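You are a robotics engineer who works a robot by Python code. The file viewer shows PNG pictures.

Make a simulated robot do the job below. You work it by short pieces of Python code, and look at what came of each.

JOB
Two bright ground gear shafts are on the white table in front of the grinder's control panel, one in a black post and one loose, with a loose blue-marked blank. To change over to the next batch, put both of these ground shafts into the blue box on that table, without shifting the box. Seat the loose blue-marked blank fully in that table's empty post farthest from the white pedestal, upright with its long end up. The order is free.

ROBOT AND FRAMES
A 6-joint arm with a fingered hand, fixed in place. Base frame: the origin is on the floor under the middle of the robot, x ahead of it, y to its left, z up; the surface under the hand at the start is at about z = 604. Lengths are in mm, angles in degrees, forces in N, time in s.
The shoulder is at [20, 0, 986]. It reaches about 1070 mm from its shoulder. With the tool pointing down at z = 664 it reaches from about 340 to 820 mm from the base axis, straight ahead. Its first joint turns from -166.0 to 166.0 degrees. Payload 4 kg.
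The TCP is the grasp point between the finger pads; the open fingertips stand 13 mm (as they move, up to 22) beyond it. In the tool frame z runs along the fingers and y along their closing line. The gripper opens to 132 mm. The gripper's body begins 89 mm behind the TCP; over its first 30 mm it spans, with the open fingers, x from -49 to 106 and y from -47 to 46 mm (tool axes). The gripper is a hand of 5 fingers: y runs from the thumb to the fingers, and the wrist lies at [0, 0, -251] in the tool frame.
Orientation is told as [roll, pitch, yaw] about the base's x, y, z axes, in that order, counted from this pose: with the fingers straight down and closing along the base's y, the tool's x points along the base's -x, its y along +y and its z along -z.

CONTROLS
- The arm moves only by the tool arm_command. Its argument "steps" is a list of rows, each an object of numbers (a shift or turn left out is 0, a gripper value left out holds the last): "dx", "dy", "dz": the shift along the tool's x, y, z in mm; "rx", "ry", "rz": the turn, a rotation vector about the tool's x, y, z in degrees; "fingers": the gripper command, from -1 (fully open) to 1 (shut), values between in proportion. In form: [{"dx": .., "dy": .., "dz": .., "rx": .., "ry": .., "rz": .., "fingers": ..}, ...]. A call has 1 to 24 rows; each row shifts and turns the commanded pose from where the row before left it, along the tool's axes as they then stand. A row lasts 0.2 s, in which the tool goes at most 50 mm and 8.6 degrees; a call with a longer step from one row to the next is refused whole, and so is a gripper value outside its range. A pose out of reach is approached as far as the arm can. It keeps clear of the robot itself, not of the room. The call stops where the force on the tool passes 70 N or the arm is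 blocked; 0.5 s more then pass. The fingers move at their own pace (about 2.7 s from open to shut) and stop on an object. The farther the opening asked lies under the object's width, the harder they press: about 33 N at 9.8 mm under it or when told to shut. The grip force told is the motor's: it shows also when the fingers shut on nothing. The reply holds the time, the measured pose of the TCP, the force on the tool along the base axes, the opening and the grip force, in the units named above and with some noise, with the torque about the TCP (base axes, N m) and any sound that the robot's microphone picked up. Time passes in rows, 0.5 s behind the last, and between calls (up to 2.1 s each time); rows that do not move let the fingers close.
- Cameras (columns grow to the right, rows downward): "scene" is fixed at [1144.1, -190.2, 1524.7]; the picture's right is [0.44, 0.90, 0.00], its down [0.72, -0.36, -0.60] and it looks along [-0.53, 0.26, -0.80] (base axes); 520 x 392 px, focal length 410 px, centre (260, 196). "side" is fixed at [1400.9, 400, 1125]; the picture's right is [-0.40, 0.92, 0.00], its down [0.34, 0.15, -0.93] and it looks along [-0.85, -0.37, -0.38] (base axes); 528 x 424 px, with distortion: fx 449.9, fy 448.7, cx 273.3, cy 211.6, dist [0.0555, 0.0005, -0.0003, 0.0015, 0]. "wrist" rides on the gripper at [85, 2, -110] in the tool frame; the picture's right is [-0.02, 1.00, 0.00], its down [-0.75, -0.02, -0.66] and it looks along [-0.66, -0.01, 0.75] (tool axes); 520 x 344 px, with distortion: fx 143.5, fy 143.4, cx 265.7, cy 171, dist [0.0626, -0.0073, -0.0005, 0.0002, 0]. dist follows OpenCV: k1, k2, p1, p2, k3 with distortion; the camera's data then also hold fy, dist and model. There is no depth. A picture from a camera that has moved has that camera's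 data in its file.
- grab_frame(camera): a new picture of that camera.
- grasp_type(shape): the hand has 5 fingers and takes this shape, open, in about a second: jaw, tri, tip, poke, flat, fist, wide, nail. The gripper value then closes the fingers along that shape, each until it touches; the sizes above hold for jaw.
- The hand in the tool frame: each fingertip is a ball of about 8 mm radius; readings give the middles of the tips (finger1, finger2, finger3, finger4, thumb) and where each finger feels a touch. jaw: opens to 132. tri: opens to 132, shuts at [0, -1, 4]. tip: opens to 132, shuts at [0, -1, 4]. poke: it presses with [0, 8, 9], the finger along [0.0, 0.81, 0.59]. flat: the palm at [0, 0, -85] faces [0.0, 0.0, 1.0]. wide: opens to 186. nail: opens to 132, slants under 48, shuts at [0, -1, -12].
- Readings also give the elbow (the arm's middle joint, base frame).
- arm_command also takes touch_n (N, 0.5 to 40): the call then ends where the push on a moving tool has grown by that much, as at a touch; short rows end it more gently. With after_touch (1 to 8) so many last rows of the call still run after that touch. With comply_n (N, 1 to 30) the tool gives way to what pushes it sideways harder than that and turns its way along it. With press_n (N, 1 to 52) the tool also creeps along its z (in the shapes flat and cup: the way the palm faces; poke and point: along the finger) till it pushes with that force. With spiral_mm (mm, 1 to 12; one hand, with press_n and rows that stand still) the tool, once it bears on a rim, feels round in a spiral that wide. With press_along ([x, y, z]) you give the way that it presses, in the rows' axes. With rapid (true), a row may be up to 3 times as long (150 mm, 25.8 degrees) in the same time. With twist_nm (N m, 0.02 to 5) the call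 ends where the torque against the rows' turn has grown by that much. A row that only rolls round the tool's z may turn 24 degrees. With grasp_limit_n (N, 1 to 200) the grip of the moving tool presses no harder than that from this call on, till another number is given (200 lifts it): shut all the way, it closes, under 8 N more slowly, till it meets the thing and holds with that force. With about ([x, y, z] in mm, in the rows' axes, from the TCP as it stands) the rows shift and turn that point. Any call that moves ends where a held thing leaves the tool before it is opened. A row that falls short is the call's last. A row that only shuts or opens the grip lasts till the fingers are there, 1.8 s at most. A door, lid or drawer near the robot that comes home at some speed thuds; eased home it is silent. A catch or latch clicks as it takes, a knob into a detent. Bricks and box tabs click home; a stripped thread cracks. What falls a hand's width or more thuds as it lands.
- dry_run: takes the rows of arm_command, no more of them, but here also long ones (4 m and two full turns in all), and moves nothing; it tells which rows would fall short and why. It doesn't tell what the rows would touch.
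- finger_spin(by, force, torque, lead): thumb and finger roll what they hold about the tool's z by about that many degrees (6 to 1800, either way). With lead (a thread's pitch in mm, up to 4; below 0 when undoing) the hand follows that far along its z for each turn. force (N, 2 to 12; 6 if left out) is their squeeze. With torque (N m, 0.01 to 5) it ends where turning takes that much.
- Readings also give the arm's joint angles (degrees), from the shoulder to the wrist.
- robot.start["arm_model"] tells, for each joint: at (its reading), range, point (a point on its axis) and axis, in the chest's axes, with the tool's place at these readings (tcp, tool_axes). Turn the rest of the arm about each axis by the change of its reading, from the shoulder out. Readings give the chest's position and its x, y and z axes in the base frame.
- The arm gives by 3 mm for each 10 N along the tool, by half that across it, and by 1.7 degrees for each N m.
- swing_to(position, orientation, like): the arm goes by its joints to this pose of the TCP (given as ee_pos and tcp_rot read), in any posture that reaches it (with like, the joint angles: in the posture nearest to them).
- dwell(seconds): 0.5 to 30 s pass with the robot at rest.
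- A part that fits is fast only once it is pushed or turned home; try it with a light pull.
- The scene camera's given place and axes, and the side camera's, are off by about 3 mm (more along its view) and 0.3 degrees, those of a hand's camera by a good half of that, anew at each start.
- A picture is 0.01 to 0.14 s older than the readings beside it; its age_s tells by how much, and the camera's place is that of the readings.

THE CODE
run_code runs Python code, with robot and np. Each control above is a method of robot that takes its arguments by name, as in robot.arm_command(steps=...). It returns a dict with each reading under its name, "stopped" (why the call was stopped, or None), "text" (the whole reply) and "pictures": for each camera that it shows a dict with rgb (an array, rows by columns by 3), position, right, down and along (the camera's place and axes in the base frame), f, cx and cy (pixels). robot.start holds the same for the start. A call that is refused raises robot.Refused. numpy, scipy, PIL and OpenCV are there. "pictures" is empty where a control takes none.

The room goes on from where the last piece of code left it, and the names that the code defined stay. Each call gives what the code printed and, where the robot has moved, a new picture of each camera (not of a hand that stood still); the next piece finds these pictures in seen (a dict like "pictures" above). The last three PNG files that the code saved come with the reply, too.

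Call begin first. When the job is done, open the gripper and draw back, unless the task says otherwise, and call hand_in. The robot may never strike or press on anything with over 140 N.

Request:
begin()

```text
The code runs in /workdir/runs/start0.
time: 0.0
ee_pos: [503.9, -215.1, 948.2]
tcp_rot: [0.1, 0.0, 0.0]
wrist_force: [-0.1, 0.5, 0.6]
moment: [0.0, -0.02, 0.03]
width: 131.9
grasp_force: 0.0
shape: jaw
fingertips: [[34.2, 73.6, 5.1], [11.5, 73.2, 5.1], [-12.6, 74.7, 5.6], [-34.9, 74.7, 5.1], [-0.3, -75.7, 2.7]]
joint angles: [23.9, 23.8, 0.0, 103.6, 0.0, 52.7, -113.9]
elbow: [221.2, -92.5, 1383.3]
chest position: [-0.9, 0.0, 986.0]
chest axes: [[1.0, 0.0, 0.0], [0.0, 1.0, 0.0], [0.0, 0.0, 1.0]]
at 0 s; pictures: scene, wrist, side
```

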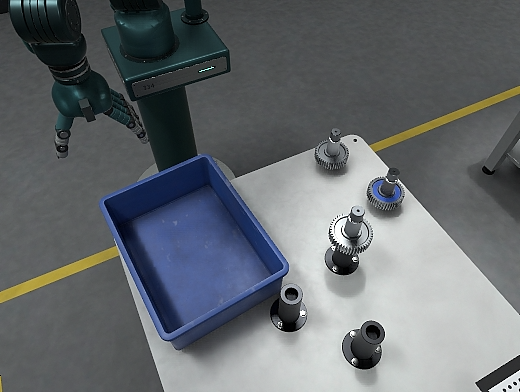

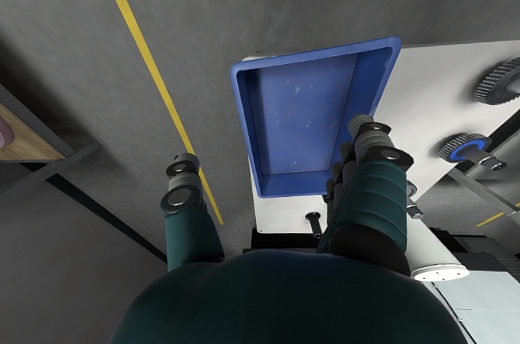

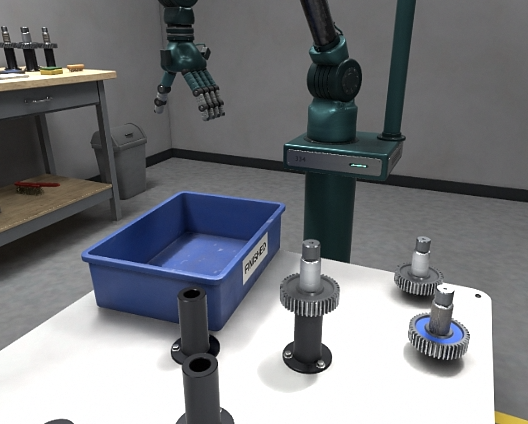

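```python
import numpy as np, cv2, os
from PIL import Image
s=robot.start
for k,v in s.items():
    if k!='pictures': print(k,v)
for c,p in s['pictures'].items():
    print(c,{k:v for k,v in p.items() if k!='rgb'})
    Image.fromarray(p['rgb']).resize((p['rgb'].shape[1]*3,p['rgb'].shape[0]*3),Image.LANCZOS).save(f'{c}0.png')
print(os.getcwd(), os.listdir('.'))
```

```text
stopped None
text time: 0.0
ee_pos: [503.9, -215.1, 948.2]
tcp_rot: [0.1, 0.0, 0.0]
wrist_force: [-0.1, 0.5, 0.6]
moment: [0.0, -0.02, 0.03]
width: 131.9
grasp_force: 0.0
shape: jaw
fingertips: [[34.2, 73.6, 5.1], [11.5, 73.2, 5.1], [-12.6, 74.7, 5.6], [-34.9, 74.7, 5.1], [-0.3, -75.7, 2.7]]
joint angles: [23.9, 23.8, 0.0, 103.6, 0.0, 52.7, -113.9]
elbow: [221.2, -92.5, 1383.3]
chest position: [-0.9, 0.0, 986.0]
chest axes: [[1.0, 0.0, 0.0], [0.0, 1.0, 0.0], [0.0, 0.0, 1.0]]
time 0.0
ee_pos [503.9, -215.1, 948.2]
tcp_rot [0.1, 0.0, 0.0]
wrist_force [-0.1, 0.5, 0.6]
moment [0.0, -0.02, 0.03]
width 131.9
grasp_force 0.0
shape jaw
fingertips [[34.2, 73.6, 5.1], [11.5, 73.2, 5.1], [-12.6, 74.7, 5.6], [-34.9, 74.7, 5.1], [-0.3, -75.7, 2.7]]
joint angles [23.9, 23.8, 0.0, 103.6, 0.0, 52.7, -113.9]
elbow [221.2, -92.5, 1383.3]
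chest position [-0.9, 0.0, 986.0]
chest axes [[1.0, 0.0, 0.0], [0.0, 1.0, 0.0], [0.0, 0.0, 1.0]]
arm_model {'at': [23.87, 23.76, 0.0, 103.58, -0.01, 52.67, -113.87], 'range': [[-164.0, 164.0], [-84.0, 118.0], [0.0, 0.0], [2.0, 147.0], [-84.0, 84.0], [-115.0, 115.0], [-172.0, 172.0]], 'point': [[20.0, 0.0, -176.1], [20.0, 0.0, 0.0], [70.3, -22.2, 124.9], [221.3, -89.1, 399.9], [442.3, -186.9, 266.3], [503.4, -213.9, 215.3], [503.4, -213.9, 145.3]], 'axis': [[0.0, 0.0, -1.0], [0.4047, 0.9144, 0.0], [0.0, 0.0, 0.0], [0.4047, 0.9144, 0.0], [-0.5547, 0.2455, -0.795], [0.4046, 0.9145, 0.0001], [-0.0001, 0.0001, -1.0]], 'slides': [False, False, False, False, False, False, False], 'tcp': [503.4, -213.9, -36.1], 'tool_axes': [[-1.0, 0.0, 0.0001], [0.0, 1.0, 0.0001], [-0.0001, 0.0001, -1.0]]}
scene {'position': array([1144.1, -190.2, 1524.7]), 'right': array([0.4448, 0.8956, 0.    ]), 'down': array([ 0.7196, -0.3574, -0.5954]), 'along': array([-0.5332,  0.2648, -0.8034]), 'f': 410.1, 'cx': 260.0, 'cy': 196.0, 'age_s': 0.037}
wrist {'position': array([ 419.8, -212.4, 1059. ]), 'right': array([ 2.200e-02,  9.998e-01, -8.000e-04]), 'down': array([ 0.7523, -0.016 ,  0.6587]), 'along': array([ 0.6586, -0.0151, -0.7524]), 'f': 143.5, 'cx': 265.7, 'cy': 171.0, 'fy': 143.4, 'dist': array([ 0.0626, -0.0073, -0.0005,  0.0002,  0.    ]), 'model': 'radial', 'age_s': 0.042}
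side {'position': array([1400.9,  400. , 1125. ]), 'right': array([-0.4029,  0.9153,  0.    ]), 'down': array([ 0.3437,  0.1513, -0.9268]), 'along': array([-0.8483, -0.3734, -0.3756]), 'f': 449.9, 'cx': 273.3, 'cy': 211.6, 'fy': 448.7, 'dist': array([ 0.0555,  0.0005, -0.0003,  0.0015,  0.    ]), 'model': 'radial', 'age_s': 0.019}
/workdir/runs/start0 ['now.json', '.link', '.new', '.mark', 'side0.png', 'wrist0.png', '.shown', 'scene0.png', 'printed.txt', 'pics']
at 0 s; pictures: scene0.png, wrist0.png, side0.png
```

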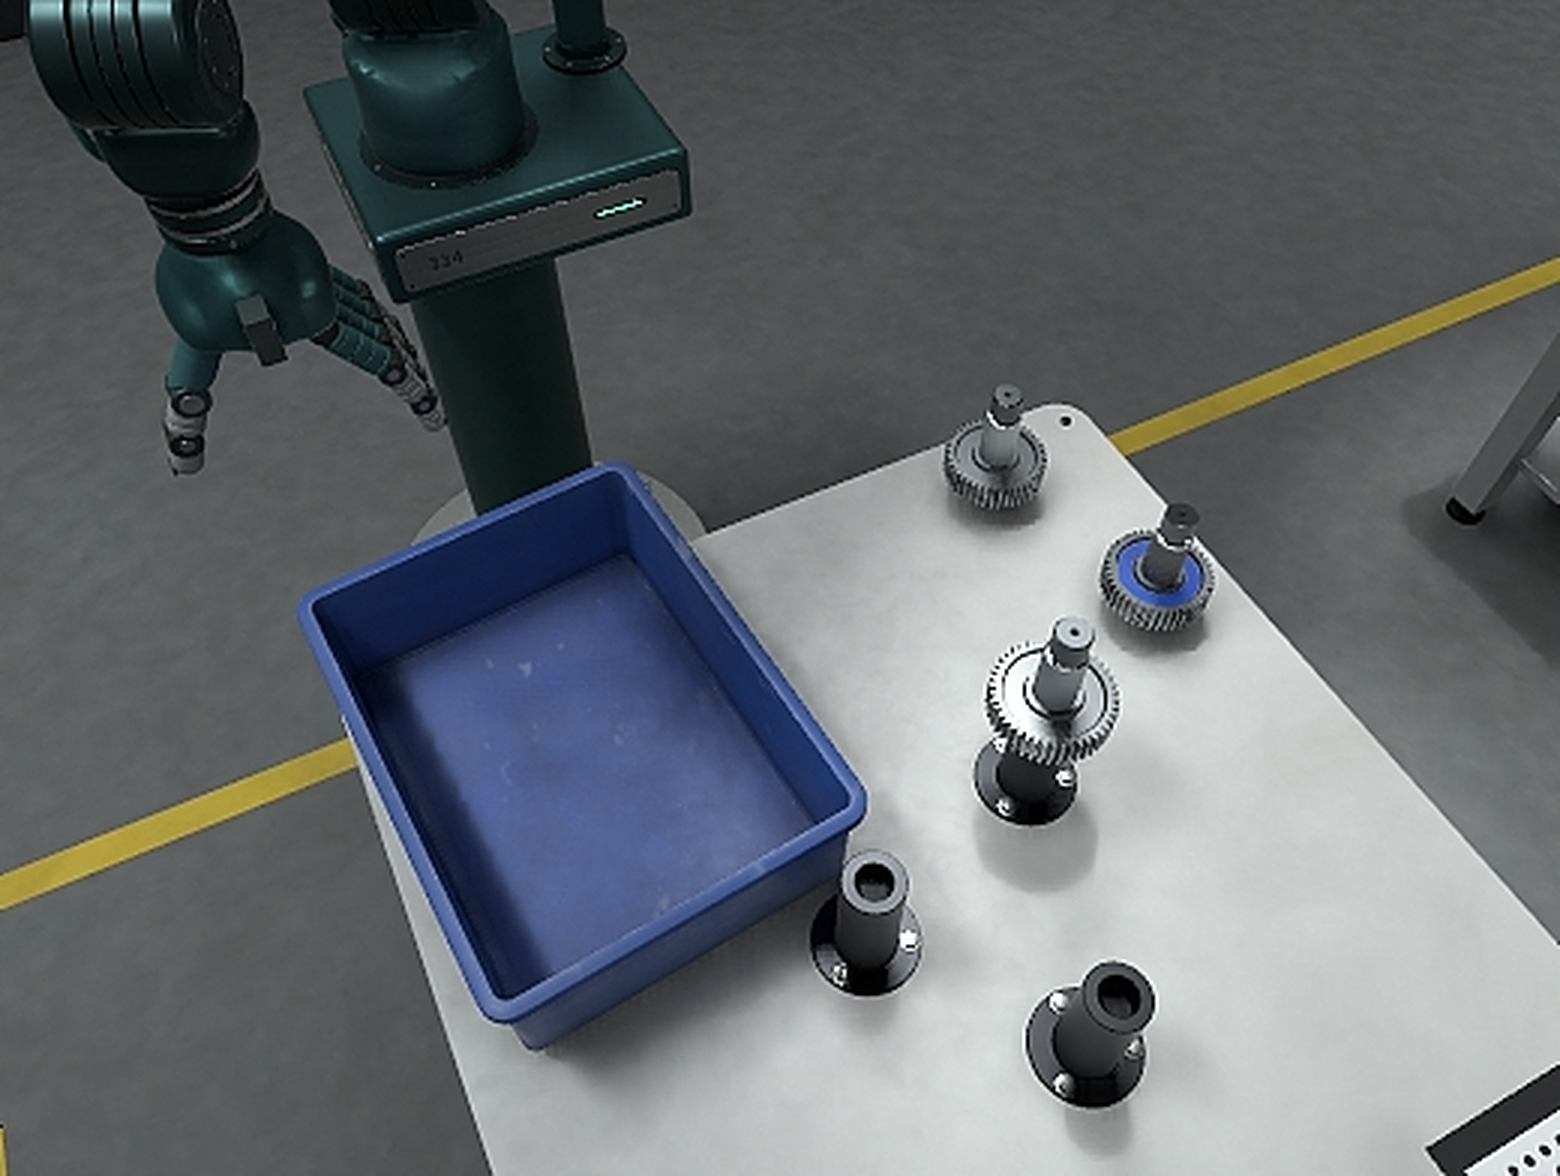

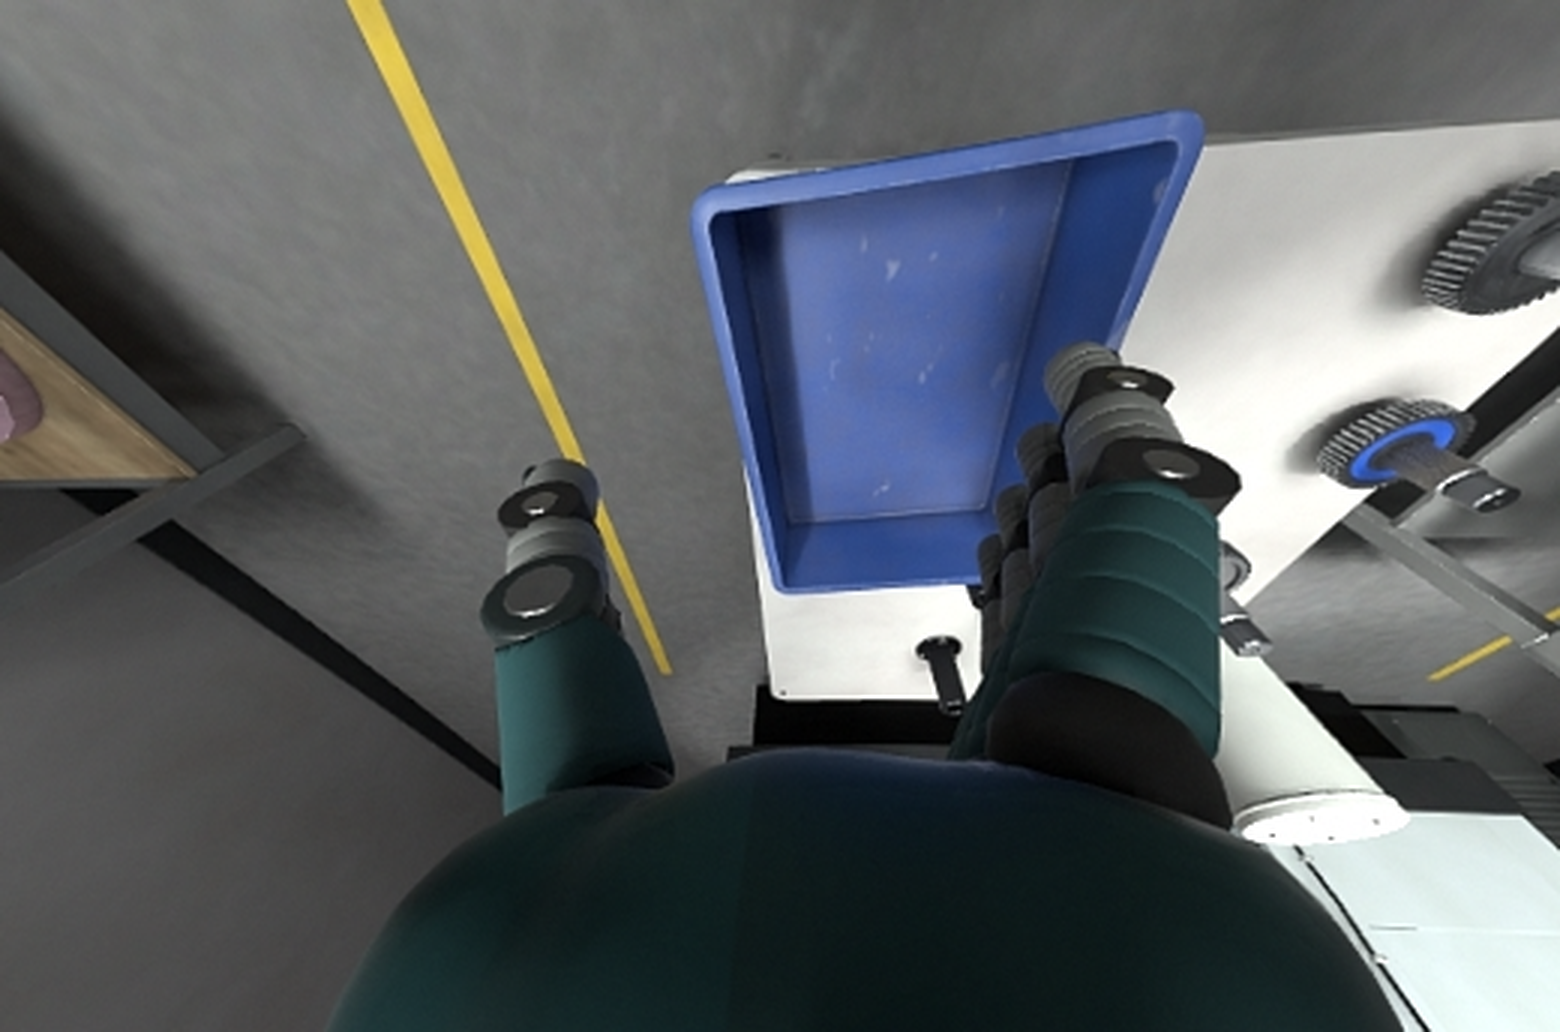

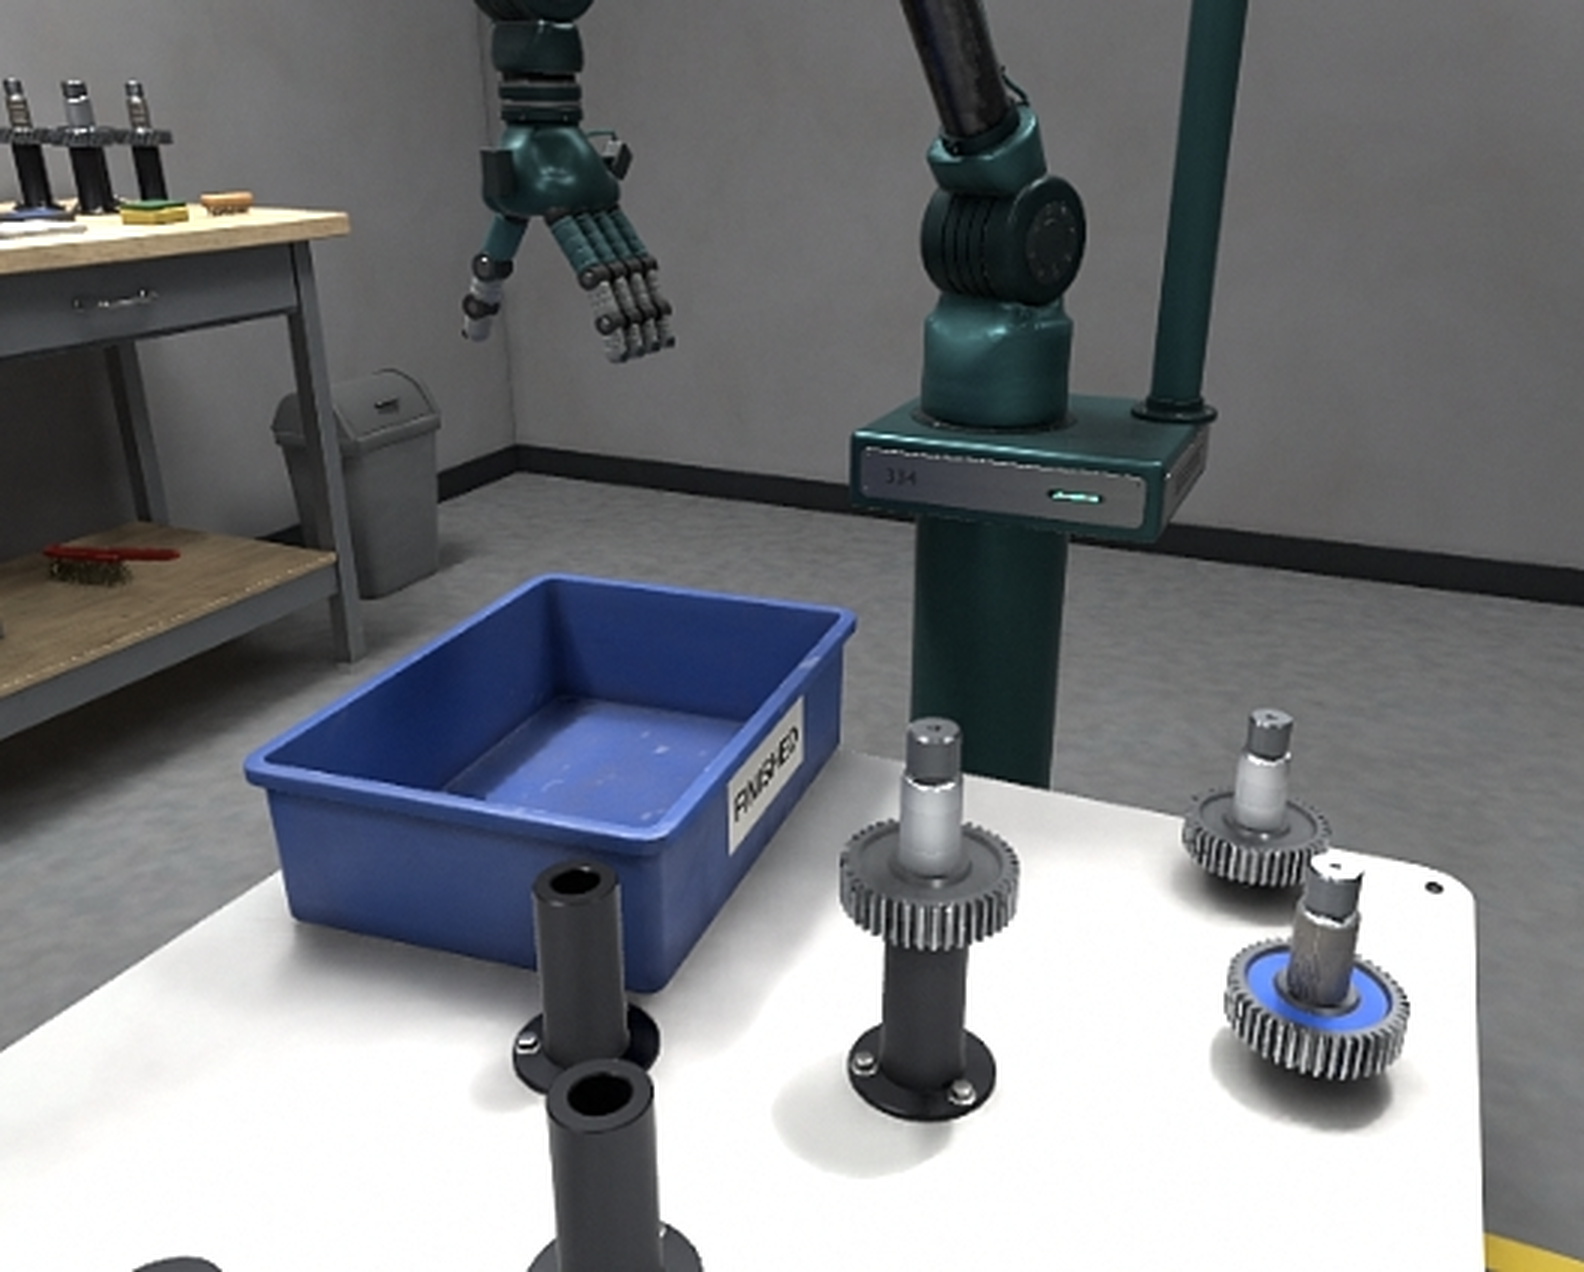

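```python
from scipy.spatial.transform import Rotation as Rot
def Kd(p):
    K=np.array([[p['f'],0,p['cx']],[0,p.get('fy',p['f']),p['cy']],[0,0,1.]])
    d=np.array(p.get('dist',np.zeros(5)),float)
    return K,d
def Rc(p): return np.array([p['right'],p['down'],p['along']],float)
def ray(p,uv):
    K,d=Kd(p)
    xy=cv2.undistortPointsIter(np.array([[uv]],float),K,d,None,None,(cv2.TERM_CRITERIA_COUNT|cv2.TERM_CRITERIA_EPS,100,1e-9))[0,0]
    v=Rc(p).T@np.array([xy[0],xy[1],1.]); return np.array(p['position'],float),v/np.linalg.norm(v)
def proj(p,X):
    K,d=Kd(p); X=np.atleast_2d(np.array(X,float))
    Xc=(X-p['position'])@Rc(p).T
    uv,_=cv2.projectPoints(Xc,np.zeros(3),np.zeros(3),K,d)
    return uv[:,0,:].squeeze()
def onz(p,uv,z):
    o,v=ray(p,uv); return o+v*(z-o[2])/v[2]
def tri(*obs):
    A=np.zeros((3,3));b=np.zeros(3);rs=[]
    for p,uv in obs:
        o,v=ray(p,uv);M=np.eye(3)-np.outer(v,v);A+=M;b+=M@o;rs.append((o,M))
    X=np.linalg.solve(A,b)
    return X.round(1),[round(float(np.linalg.norm(M@(X-o))),1) for o,M in rs]
P0=s['pictures'];sc=P0['scene'];sd=P0['side'];wr=P0['wrist']
t3=lambda u,v:((u+.5)/3-.5,(v+.5)/3-.5)
for n,a,b in [('shaftPost top',(1073,632),(935,728)),('loose top',(1008,395),(1271,717)),('blank top',(1182,515),(1336,863)),('post1',(874,881),(576,882)),('post2',(1118,996),(601,1094)),
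  ('box corner near+y',(865,805),(665,838)),('box near -y',(490,1020),(247,768)),('box far -y',(298,605),(540,575)),('box far +y',(622,463),(856,612)),('table hole',(1066,421),(1434,888))]:
    print(n,tri((sc,t3(*a)),(sd,t3(*b))))
print('post3 base',onz(wr,t3(938,650),604), 'ped top ray',ray(wr,t3(1322,820)))
print('post3 top',tri((wr,t3(952,708)),(sd,t3(176,1280))))
print(onz(wr,t3(783,693),604),onz(wr,t3(1250,690),604))
```

```text
shaftPost top (array([803.2, 203.4, 822. ]), [2.9, 2.9])
loose top (array([519.1, 346.7, 733.6]), [4.9, 4.9])
blank top (array([703.2, 400.2, 735.7]), [3.5, 3.5])
post1 (array([866. ,  19.2, 718.9]), [2.8, 2.8])
post2 (array([1006.3,  123.8,  719.6]), [2.0, 2.0])
box corner near+y (array([811.5,  42.2, 721.4]), [0.7, 0.7])
box near -y (array([ 837.8, -248.3,  719.3]), [1.2, 1.2])
box far -y (array([ 461.1, -282.6,  726.1]), [4.4, 4.4])
box far +y (array([431.4,   7.5, 724.7]), [3.0, 3.0])
table hole (array([478.2, 464.9, 607.6]), [6.0, 6.0])
post3 base [1169.24741293   37.9531959   604.        ] ped top ray (array([ 419.8, -212.4, 1059. ]), array([ 0.71781519,  0.66818168, -0.19563896]))
post3 top (array([1151.6,   30.8,  719.6]), [2.8, 2.8])
[1335.3418676  -265.79737666  604.        ] [1305.1009499   669.84660735  604.        ]
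at 0 s; pictures: none, as the robot has not moved
```

```python
R0=np.diag([-1.,1,-1])
def Rrpy(r): return Rot.from_euler('xyz',r,degrees=True).as_matrix()@R0
def rpyR(R): return Rot.from_matrix(R@R0.T).as_euler('xyz',degrees=True)
last=dict(s)
def upd(r):
    global last
    last=r; return r
def cur(): return np.array(last['ee_pos'],float),Rrpy(last['tcp_rot'])
def rows_to(p,R,p0=None,Ra=None,step=40,astep=7,n=None,fingers=None):
    if p0 is None: p0,Ra=cur()
    p=np.array(p,float)
    rv=Rot.from_matrix(Ra.T@R).as_rotvec()
    if n is None: n=int(max(1,np.ceil(np.linalg.norm(p-p0)/step),np.ceil(np.degrees(np.linalg.norm(rv))/astep)))
    rows=[];Rk=Ra.copy();dR=Rot.from_rotvec(rv/n).as_matrix()
    for i in range(n):
        d=Rk.T@((p-p0)/n);a=np.degrees(rv/n)
        row=dict(dx=float(d[0]),dy=float(d[1]),dz=float(d[2]),rx=float(a[0]),ry=float(a[1]),rz=float(a[2]))
        if fingers is not None: row['fingers']=fingers
        rows.append(row);Rk=Rk@dR
    return rows
def show(r,extra=()):
    print({k:r.get(k) for k in ('time','ee_pos','tcp_rot','wrist_force','moment','width','grasp_force','stopped')+tuple(extra)})
def goto(p,rpy,step=40,astep=7,quiet=False,**kw):
    R=Rrpy(rpy) if np.shape(rpy)==(3,) else rpy
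    rows=rows_to(p,R,step=step,astep=astep)
    for i in range(0,len(rows),24):
        r=upd(robot.arm_command(steps=rows[i:i+24],**kw))
        if r['stopped']: break
    if not quiet: show(r)
    return r
def dry(p,rpy):
    R=Rrpy(rpy) if np.shape(rpy)==(3,) else rpy
    r=robot.dry_run(steps=rows_to(p,R,n=6)); return r['text']
def save(p,name,box=None,k=3):
    im=Image.fromarray(p['rgb'])
    if box: im=im.crop(box)
    im.resize((im.width*k,im.height*k),Image.BICUBIC).save(name)
print(dry([620,100,1020],[0,-25,15]))
r=goto([620,100,1020],[0,-25,15])
print(r['text'])
V1=robot.grab_frame(camera='wrist')['pictures']['wrist']
im=Image.fromarray(V1['rgb']).rotate(180).resize((1560,1032),Image.BICUBIC);im.save('a.png')
```

```text
every row is in reach
fingertips at the last pose, as now bent (base frame): [[572.0, 165.0, 1001.0], [592.0, 170.0, 1011.0], [613.0, 176.0, 1021.0], [633.0, 181.0, 1031.0], [641.0, 28.0, 1018.0]]
{'time': 2.5, 'ee_pos': [622.3, 100.5, 1021.6], 'tcp_rot': [-0.1, -24.9, 15.2], 'wrist_force': [0.3, 0.0, -0.5], 'moment': [0.0, -0.02, 0.0], 'width': 131.9, 'grasp_force': 0.1, 'stopped': None}
time: 2.5
ee_pos: [622.3, 100.5, 1021.6]
tcp_rot: [-0.1, -24.9, 15.2]
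wrist_force: [0.3, 0.0, -0.5]
moment: [0.0, -0.02, 0.0]
width: 131.9
grasp_force: 0.1
shape: jaw
fingertips: [[34.2, 73.6, 5.1], [11.5, 73.2, 5.1], [-12.6, 74.7, 5.6], [-34.9, 74.7, 5.1], [-0.3, -75.7, 2.7]]
joint angles: [-7.7, 18.4, 0.0, 103.6, -3.7, 33.2, -94.8]
elbow: [201.4, 24.6, 1402.1]
joints allow a turn about the tool's z of: [260.0, -70.0]
chest position: [-0.9, 0.0, 986.0]
chest axes: [[1.0, 0.0001, 0.0], [-0.0001, 1.0, 0.0], [0.0, 0.0, 1.0]]
at 2 s; pictures: scene, wrist, side, a.png
```

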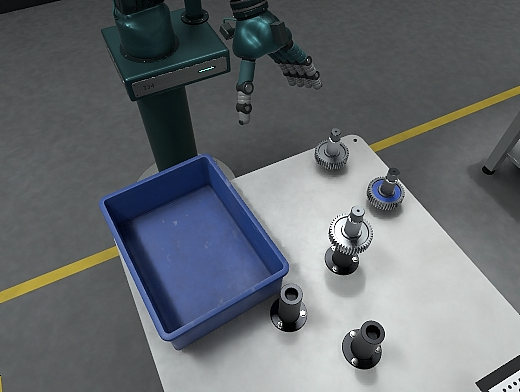

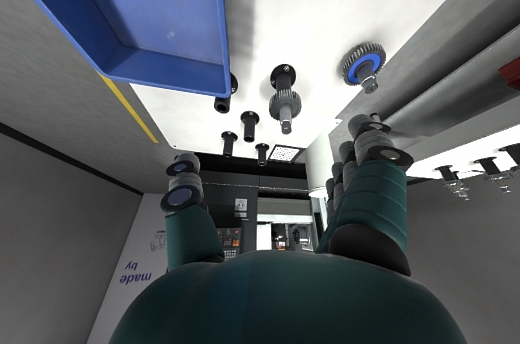

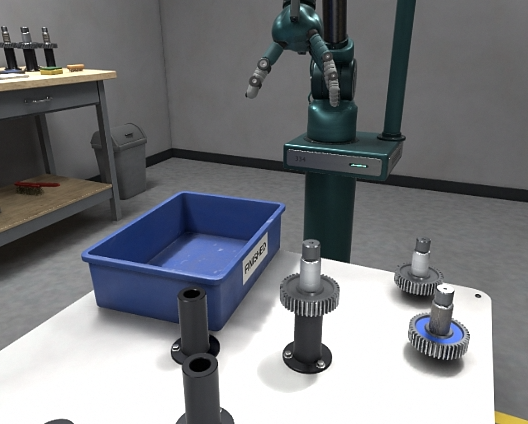

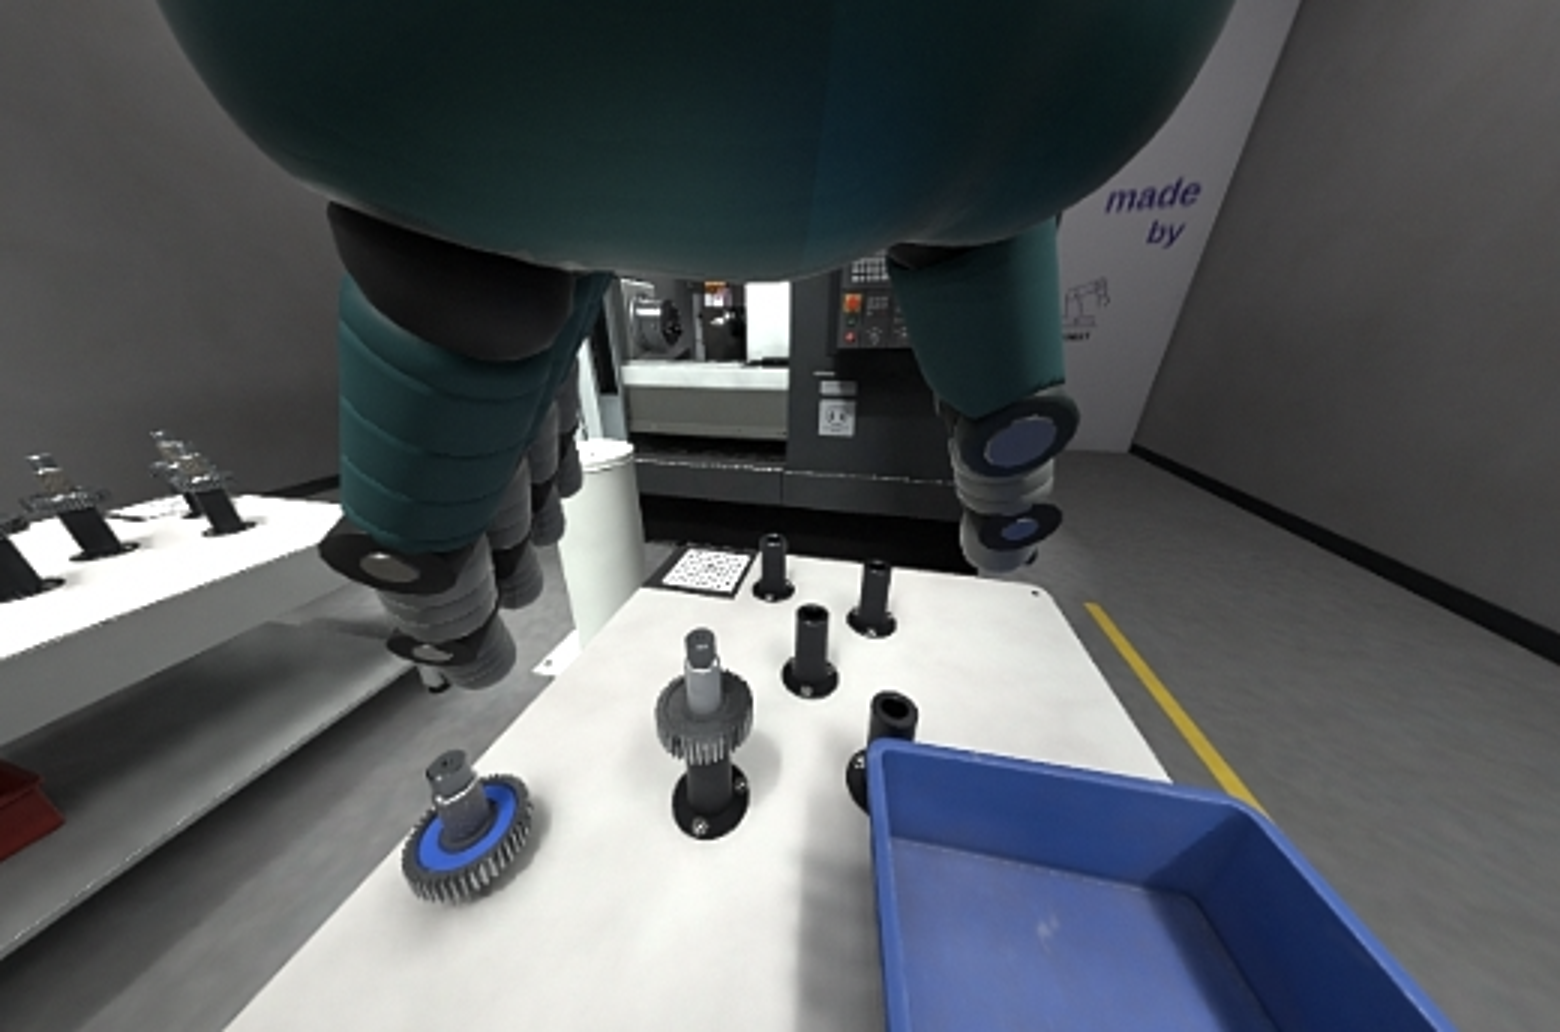

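```python
r3=lambda u,v:(519-t3(u,v)[0],343-t3(u,v)[1])
ped,_=tri((wr,t3(1322,820)),(V1,r3(597,451)));print(ped,_)
for n,uv in [('p1',(894,710)),('p2',(813,612)),('p3',(878,565)),('p4',(773,540))]:
    X=onz(V1,r3(*uv),719);print(n,X.round(),np.linalg.norm((X-ped)[:2]).round())
print(tri((V1,r3(894,710)),(sc,t3(874,881)),(sd,t3(576,882))))
save(sd,'a.png',(380,225,490,375),8)
save(sd,'b.png',(165,230,350,385),7)
save(sc,'c.png',(260,115,420,340),6)
```

```text
[1439.3  732.9  788.7] [7.5, 7.5]
p1 [861.  19. 719.] 919.0
p2 [1005.  122.  719.] 749.0
p3 [1159.   35.  719.] 752.0
p4 [1208.  224.  719.] 559.0
(array([864.5,  18.9, 716.8]), [1.1, 2.9, 3.1])
at 2 s; pictures: a.png, b.png, c.png
```

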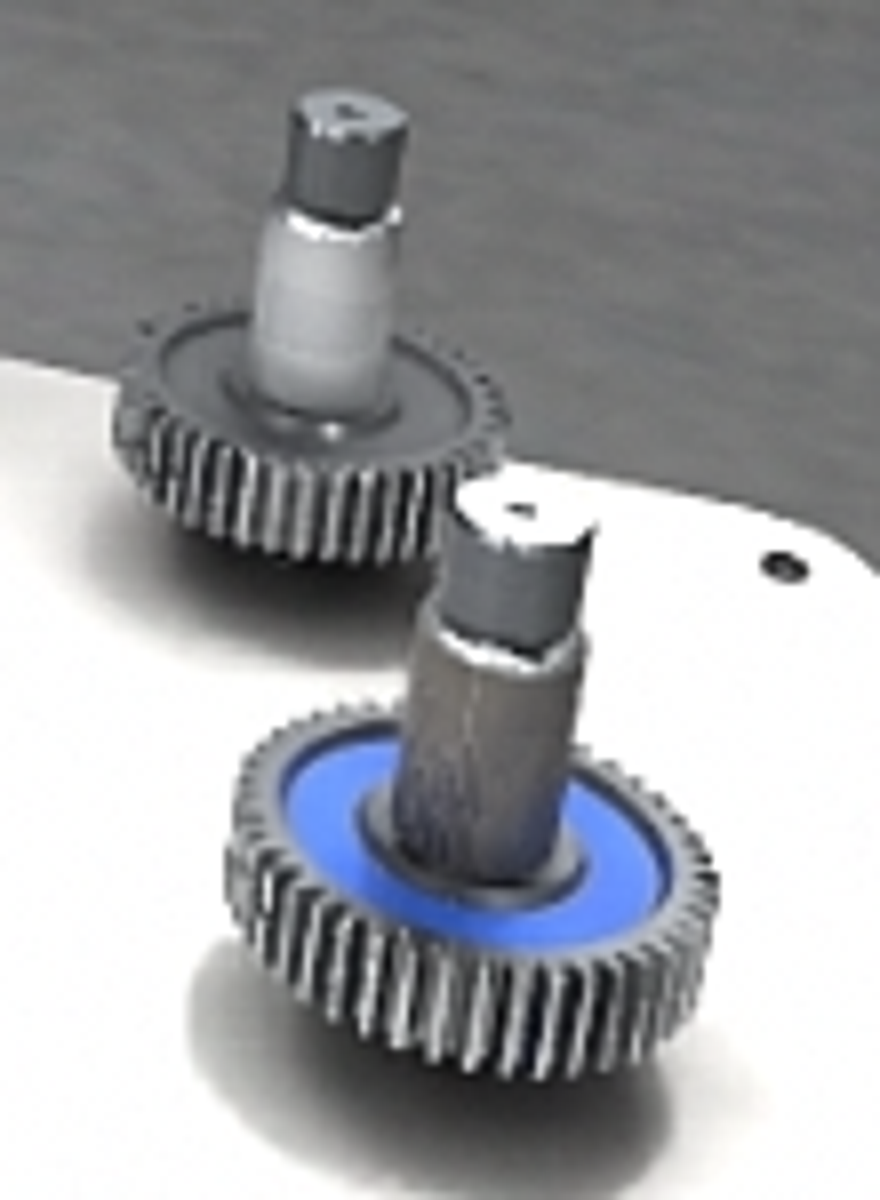

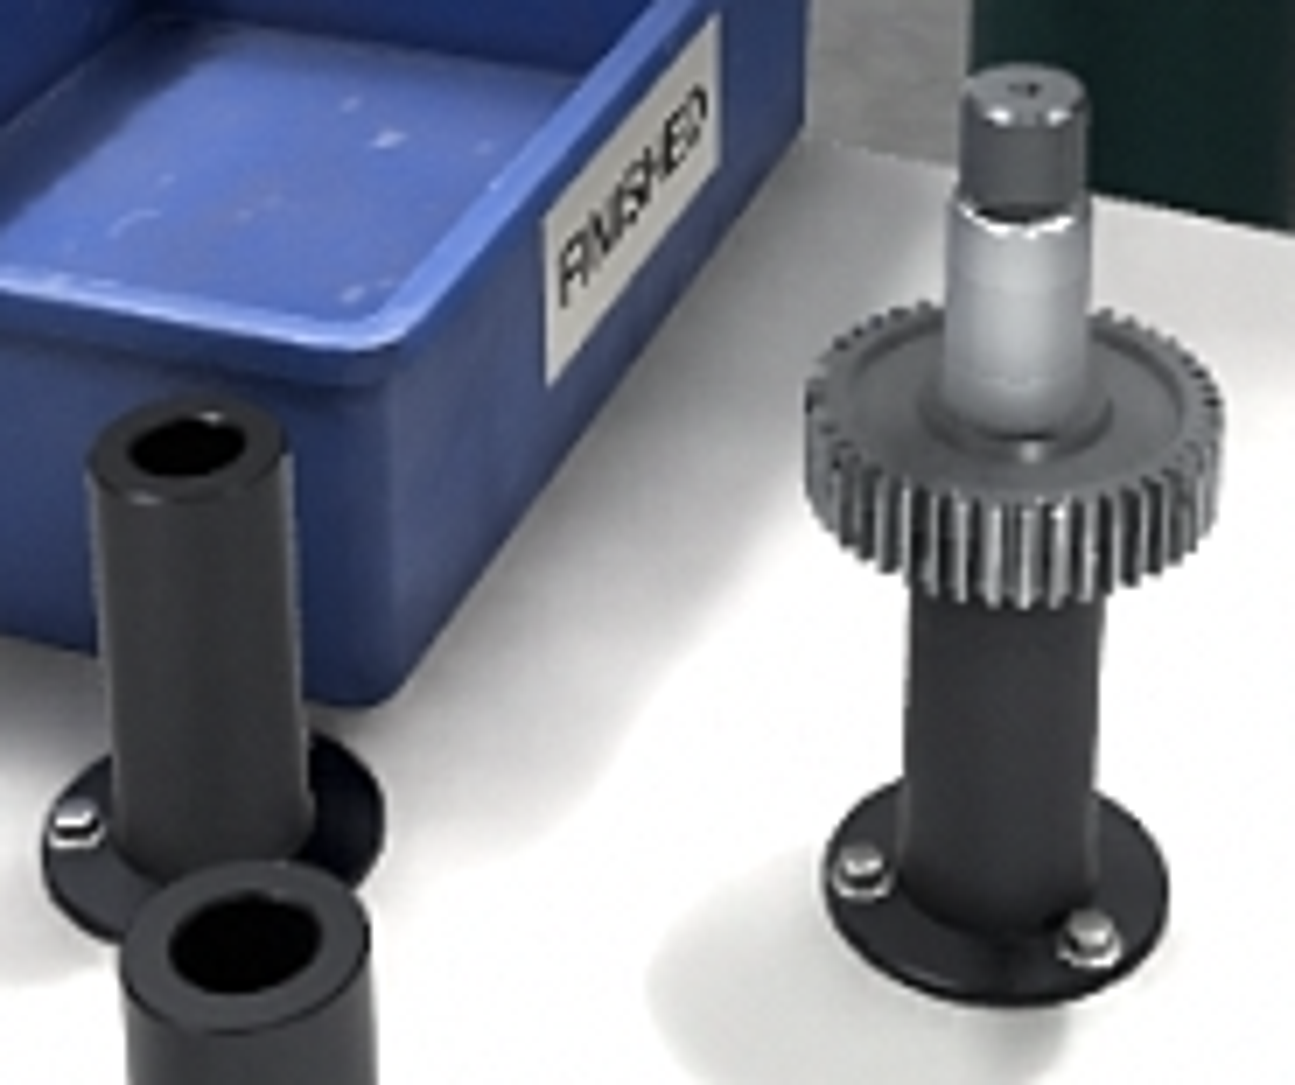

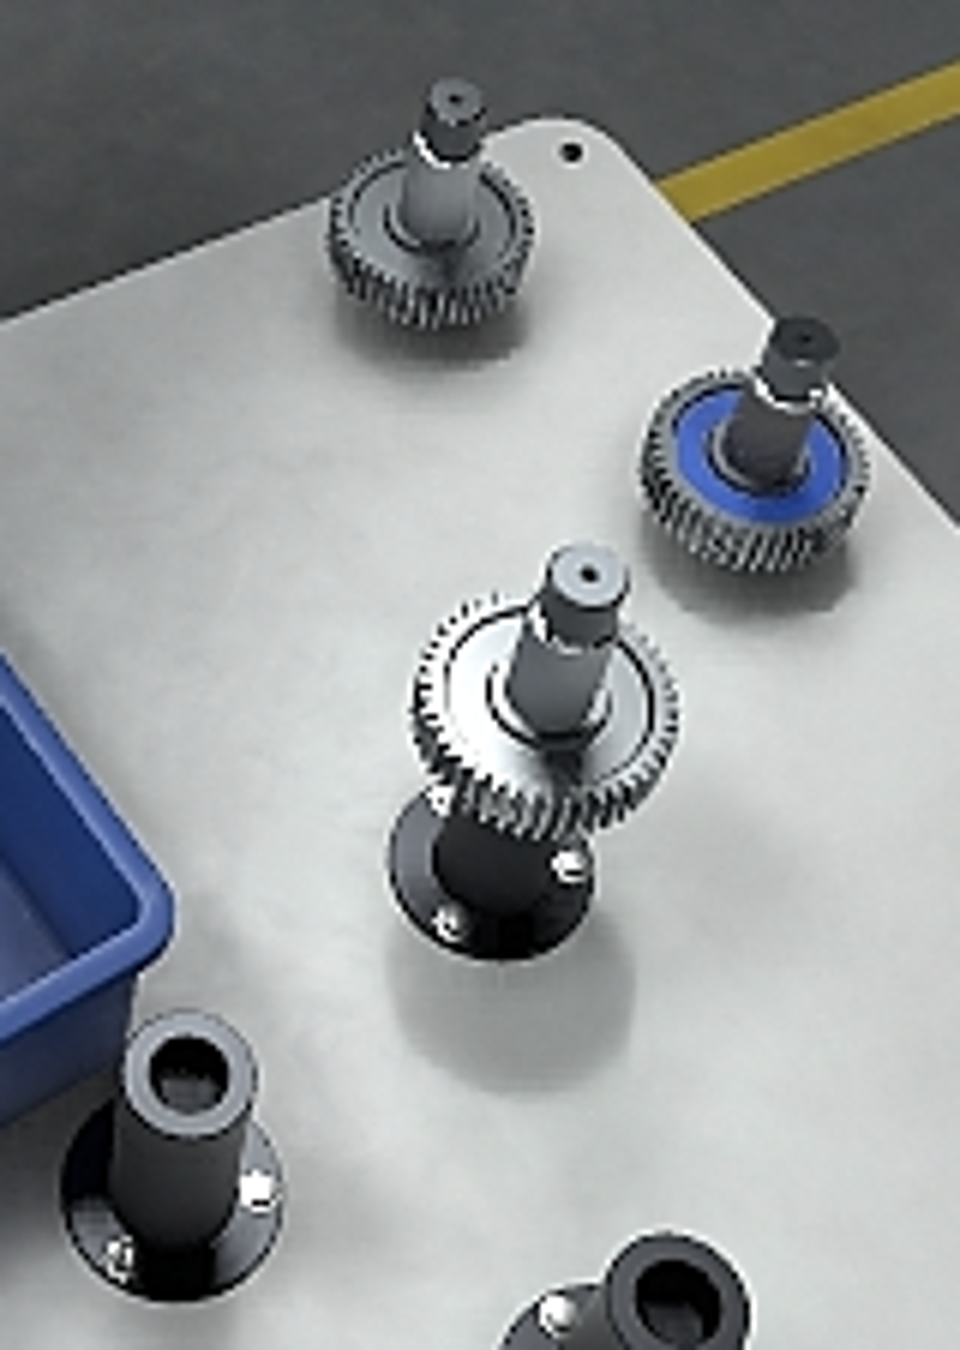

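```python
r=upd(robot.grasp_type(shape='tri'));print(r['text'])
print(dry([520,347,830],[0,0,30]))
r=goto([520,347,830],[0,0,30])
def snap(cam='wrist'):
    r=robot.grab_frame(camera=cam);p=r['pictures'][cam]
    p['ee']=r.get('ee_pos');p['rot']=r.get('tcp_rot');return p
def still(n=2,**kw): return upd(robot.arm_command(steps=[{}]*n,**kw))
r=still();show(r)
V2=snap();save(V2,'a.png');print({k:v for k,v in V2.items() if k!='rgb'})
```

```text
time: 3.4
ee_pos: [622.3, 100.1, 1021.7]
tcp_rot: [-0.1, -25.0, 15.2]
wrist_force: [-0.2, 0.7, -0.4]
moment: [0.0, 0.02, 0.0]
width: 132.0
grasp_force: 0.1
shape: tri
fingertips: [[34.8, 100.1, -9.9], [11.5, 73.2, 5.1], [-12.6, 74.7, 5.6], [-34.8, 99.7, -10.3], [-0.3, -75.7, 2.7]]
joint angles: [-7.6, 18.4, 0.0, 103.6, -3.7, 33.1, -94.9]
elbow: [201.4, 24.6, 1402.1]
chest position: [-0.9, 0.0, 986.0]
chest axes: [[1.0, 0.0, 0.0], [0.0, 1.0, 0.0], [0.0, 0.0, 1.0]]
every row is in reach
fingertips at the last pose, as now bent (base frame): [[438.0, 418.0, 839.0], [471.0, 407.0, 824.0], [492.0, 419.0, 824.0], [499.0, 453.0, 839.0], [556.0, 282.0, 826.0]]
{'time': 5.8, 'ee_pos': [516.3, 351.0, 829.0], 'tcp_rot': [-0.5, 0.0, 30.0], 'wrist_force': [0.2, -0.3, -0.9], 'moment': [-0.01, -0.02, -0.01], 'width': 132.0, 'grasp_force': 0.1, 'stopped': None}
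{'time': 6.2, 'ee_pos': [516.3, 350.7, 829.3], 'tcp_rot': [-0.3, 0.0, 30.0], 'wrist_force': [0.2, -0.6, -0.1], 'moment': [-0.03, -0.01, -0.03], 'width': 132.0, 'grasp_force': 0.1, 'stopped': None}
{'position': array([442.7, 311.2, 938.3]), 'right': array([-0.4821,  0.8761, -0.005 ]), 'down': array([0.6586, 0.366 , 0.6574]), 'along': array([ 0.5778,  0.3137, -0.7535]), 'f': 143.5, 'cx': 265.7, 'cy': 171.0, 'fy': 143.4, 'dist': array([ 0.0626, -0.0073, -0.0005,  0.0002,  0.    ]), 'model': 'radial', 'age_s': 0.033, 'ee': None, 'rot': None}
at 6 s; pictures: scene, wrist, side, a.png
```

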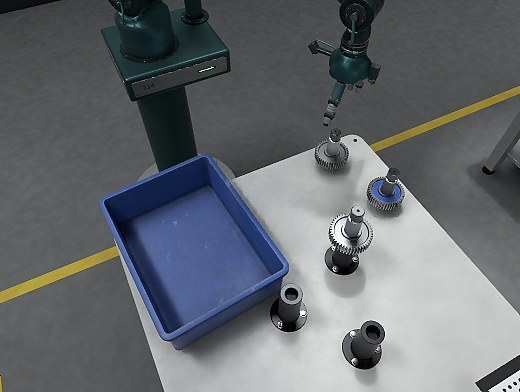

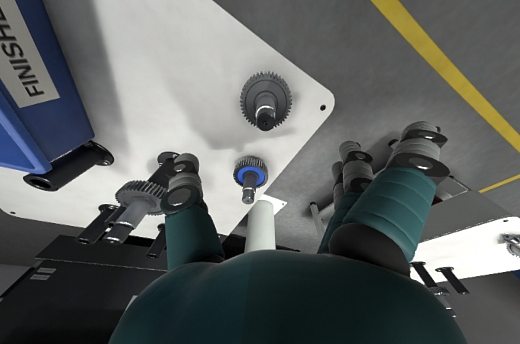

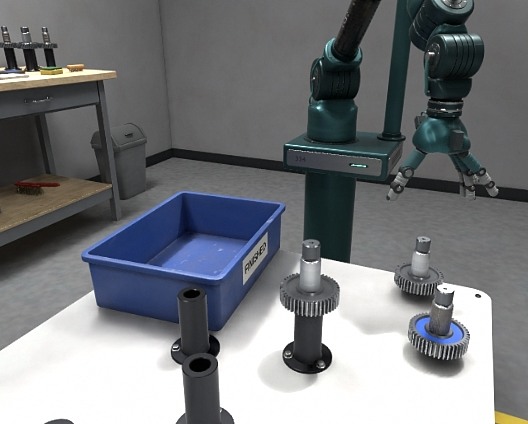

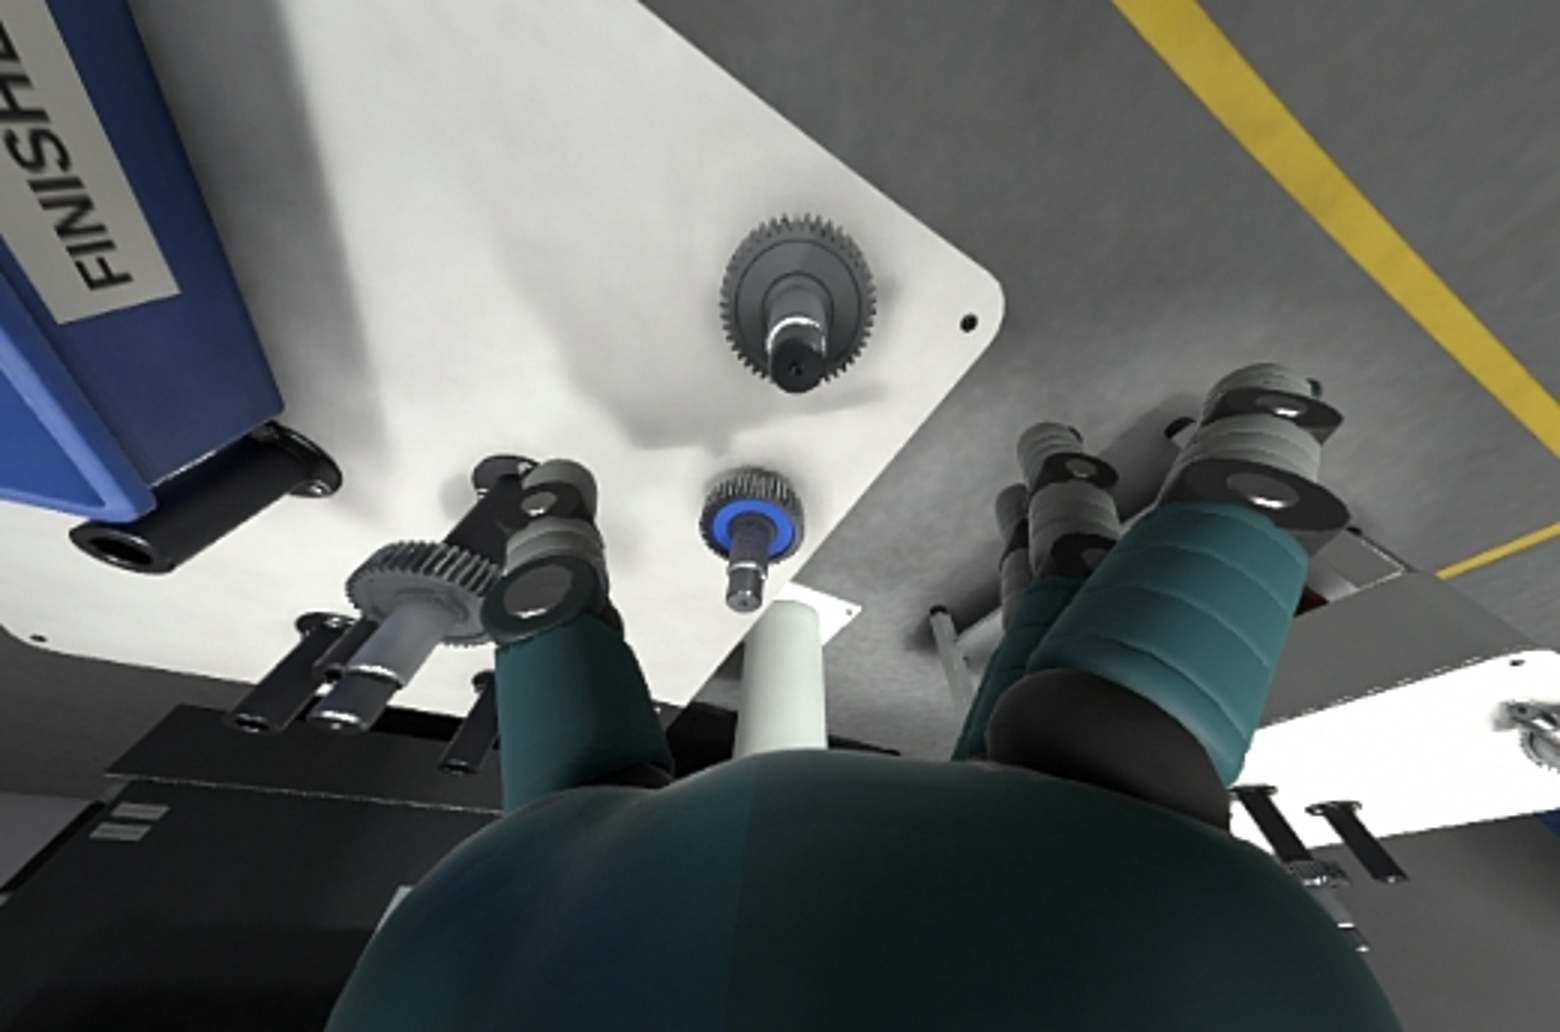

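```python
def go2(p,rpy,**kw):
    r=goto(p,rpy,quiet=True,**kw)
    if r['stopped']: show(r);return r
    r=still(1)
    r=goto(p,rpy,quiet=True);r=still(1);return r
views=[]
def view(p=None,rpy=None):
    if p is not None:
        r=goto(p,rpy,quiet=True)
        if r['stopped']: show(r);raise Exception('stopped')
    rs=[still(2)]+[still(1) for _ in range(2)]
    v=snap();v['ee']=np.mean([r['ee_pos'] for r in rs],0);v['rot']=np.mean([r['tcp_rot'] for r in rs],0)
    views.append(v);print(len(views)-1,v['ee'].round(1),v['rot'].round(2),[r['ee_pos'] for r in rs]);return v
view()
view([520,347,775],[0,0,30])
view([520,347,775],[0,0,-45])
view([520,347,775],[0,0,110])
view([590,390,790],[0,0,30])
def mosaic(items,name,half=24,k=8,cols=4):
    tiles=[]
    for p,X in items:
        uv=proj(p,X) if len(X)==3 else X
        u0,v0=int(round(uv[0]))-half,int(round(uv[1]))-half
        im=Image.fromarray(p['rgb']).crop((u0,v0,u0+2*half,v0+2*half)).resize((2*half*k,2*half*k),Image.BICUBIC)
        a=np.array(im).astype(float)/255
        a=(a**0.6*255).astype(np.uint8).copy()
        c=(int(round((uv[0]-u0+.5)*k)),int(round((uv[1]-v0+.5)*k)))
        cv2.circle(a,c,2,(255,0,0),-1)
        cv2.putText(a,f'{u0},{v0}',(3,14),cv2.FONT_HERSHEY_SIMPLEX,.5,(255,255,0),1)
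        tiles.append(a)
    while len(tiles)%cols: tiles.append(np.zeros_like(tiles[0]))
    Image.fromarray(np.vstack([np.hstack(tiles[i:i+cols]) for i in range(0,len(tiles),cols)])).save(name)
mosaic([(v,[519,347,733]) for v in views],'a.png',cols=3)
mosaic([(v,[478,465,602]) for v in views],'b.png',cols=3)
mosaic([(v,[703,400,733]) for v in views],'c.png',cols=3)
```

```text
0 [516.4 350.6 829.3] [-0.3  0.  30. ] [[516.4, 350.6, 829.3], [516.4, 350.6, 829.3], [516.4, 350.6, 829.3]]
1 [520.4 345.6 773. ] [ 0.3  0.  30.1] [[520.3, 345.6, 773.0], [520.4, 345.6, 773.0], [520.4, 345.6, 773.0]]
2 [521.9 345.3 776.2] [  0.3   0.  -45.1] [[521.9, 345.3, 776.2], [521.9, 345.3, 776.2], [521.9, 345.3, 776.2]]
3 [518.2 347.7 773.7] [  0.2    0.13 109.67] [[518.2, 347.7, 773.7], [518.2, 347.7, 773.7], [518.2, 347.7, 773.7]]
4 [590.8 390.4 790. ] [ 0.1  0.  30.3] [[590.8, 390.4, 790.0], [590.8, 390.4, 790.0], [590.7, 390.4, 790.0]]
at 23 s; pictures: scene, wrist, side, a.png, b.png, c.png
```

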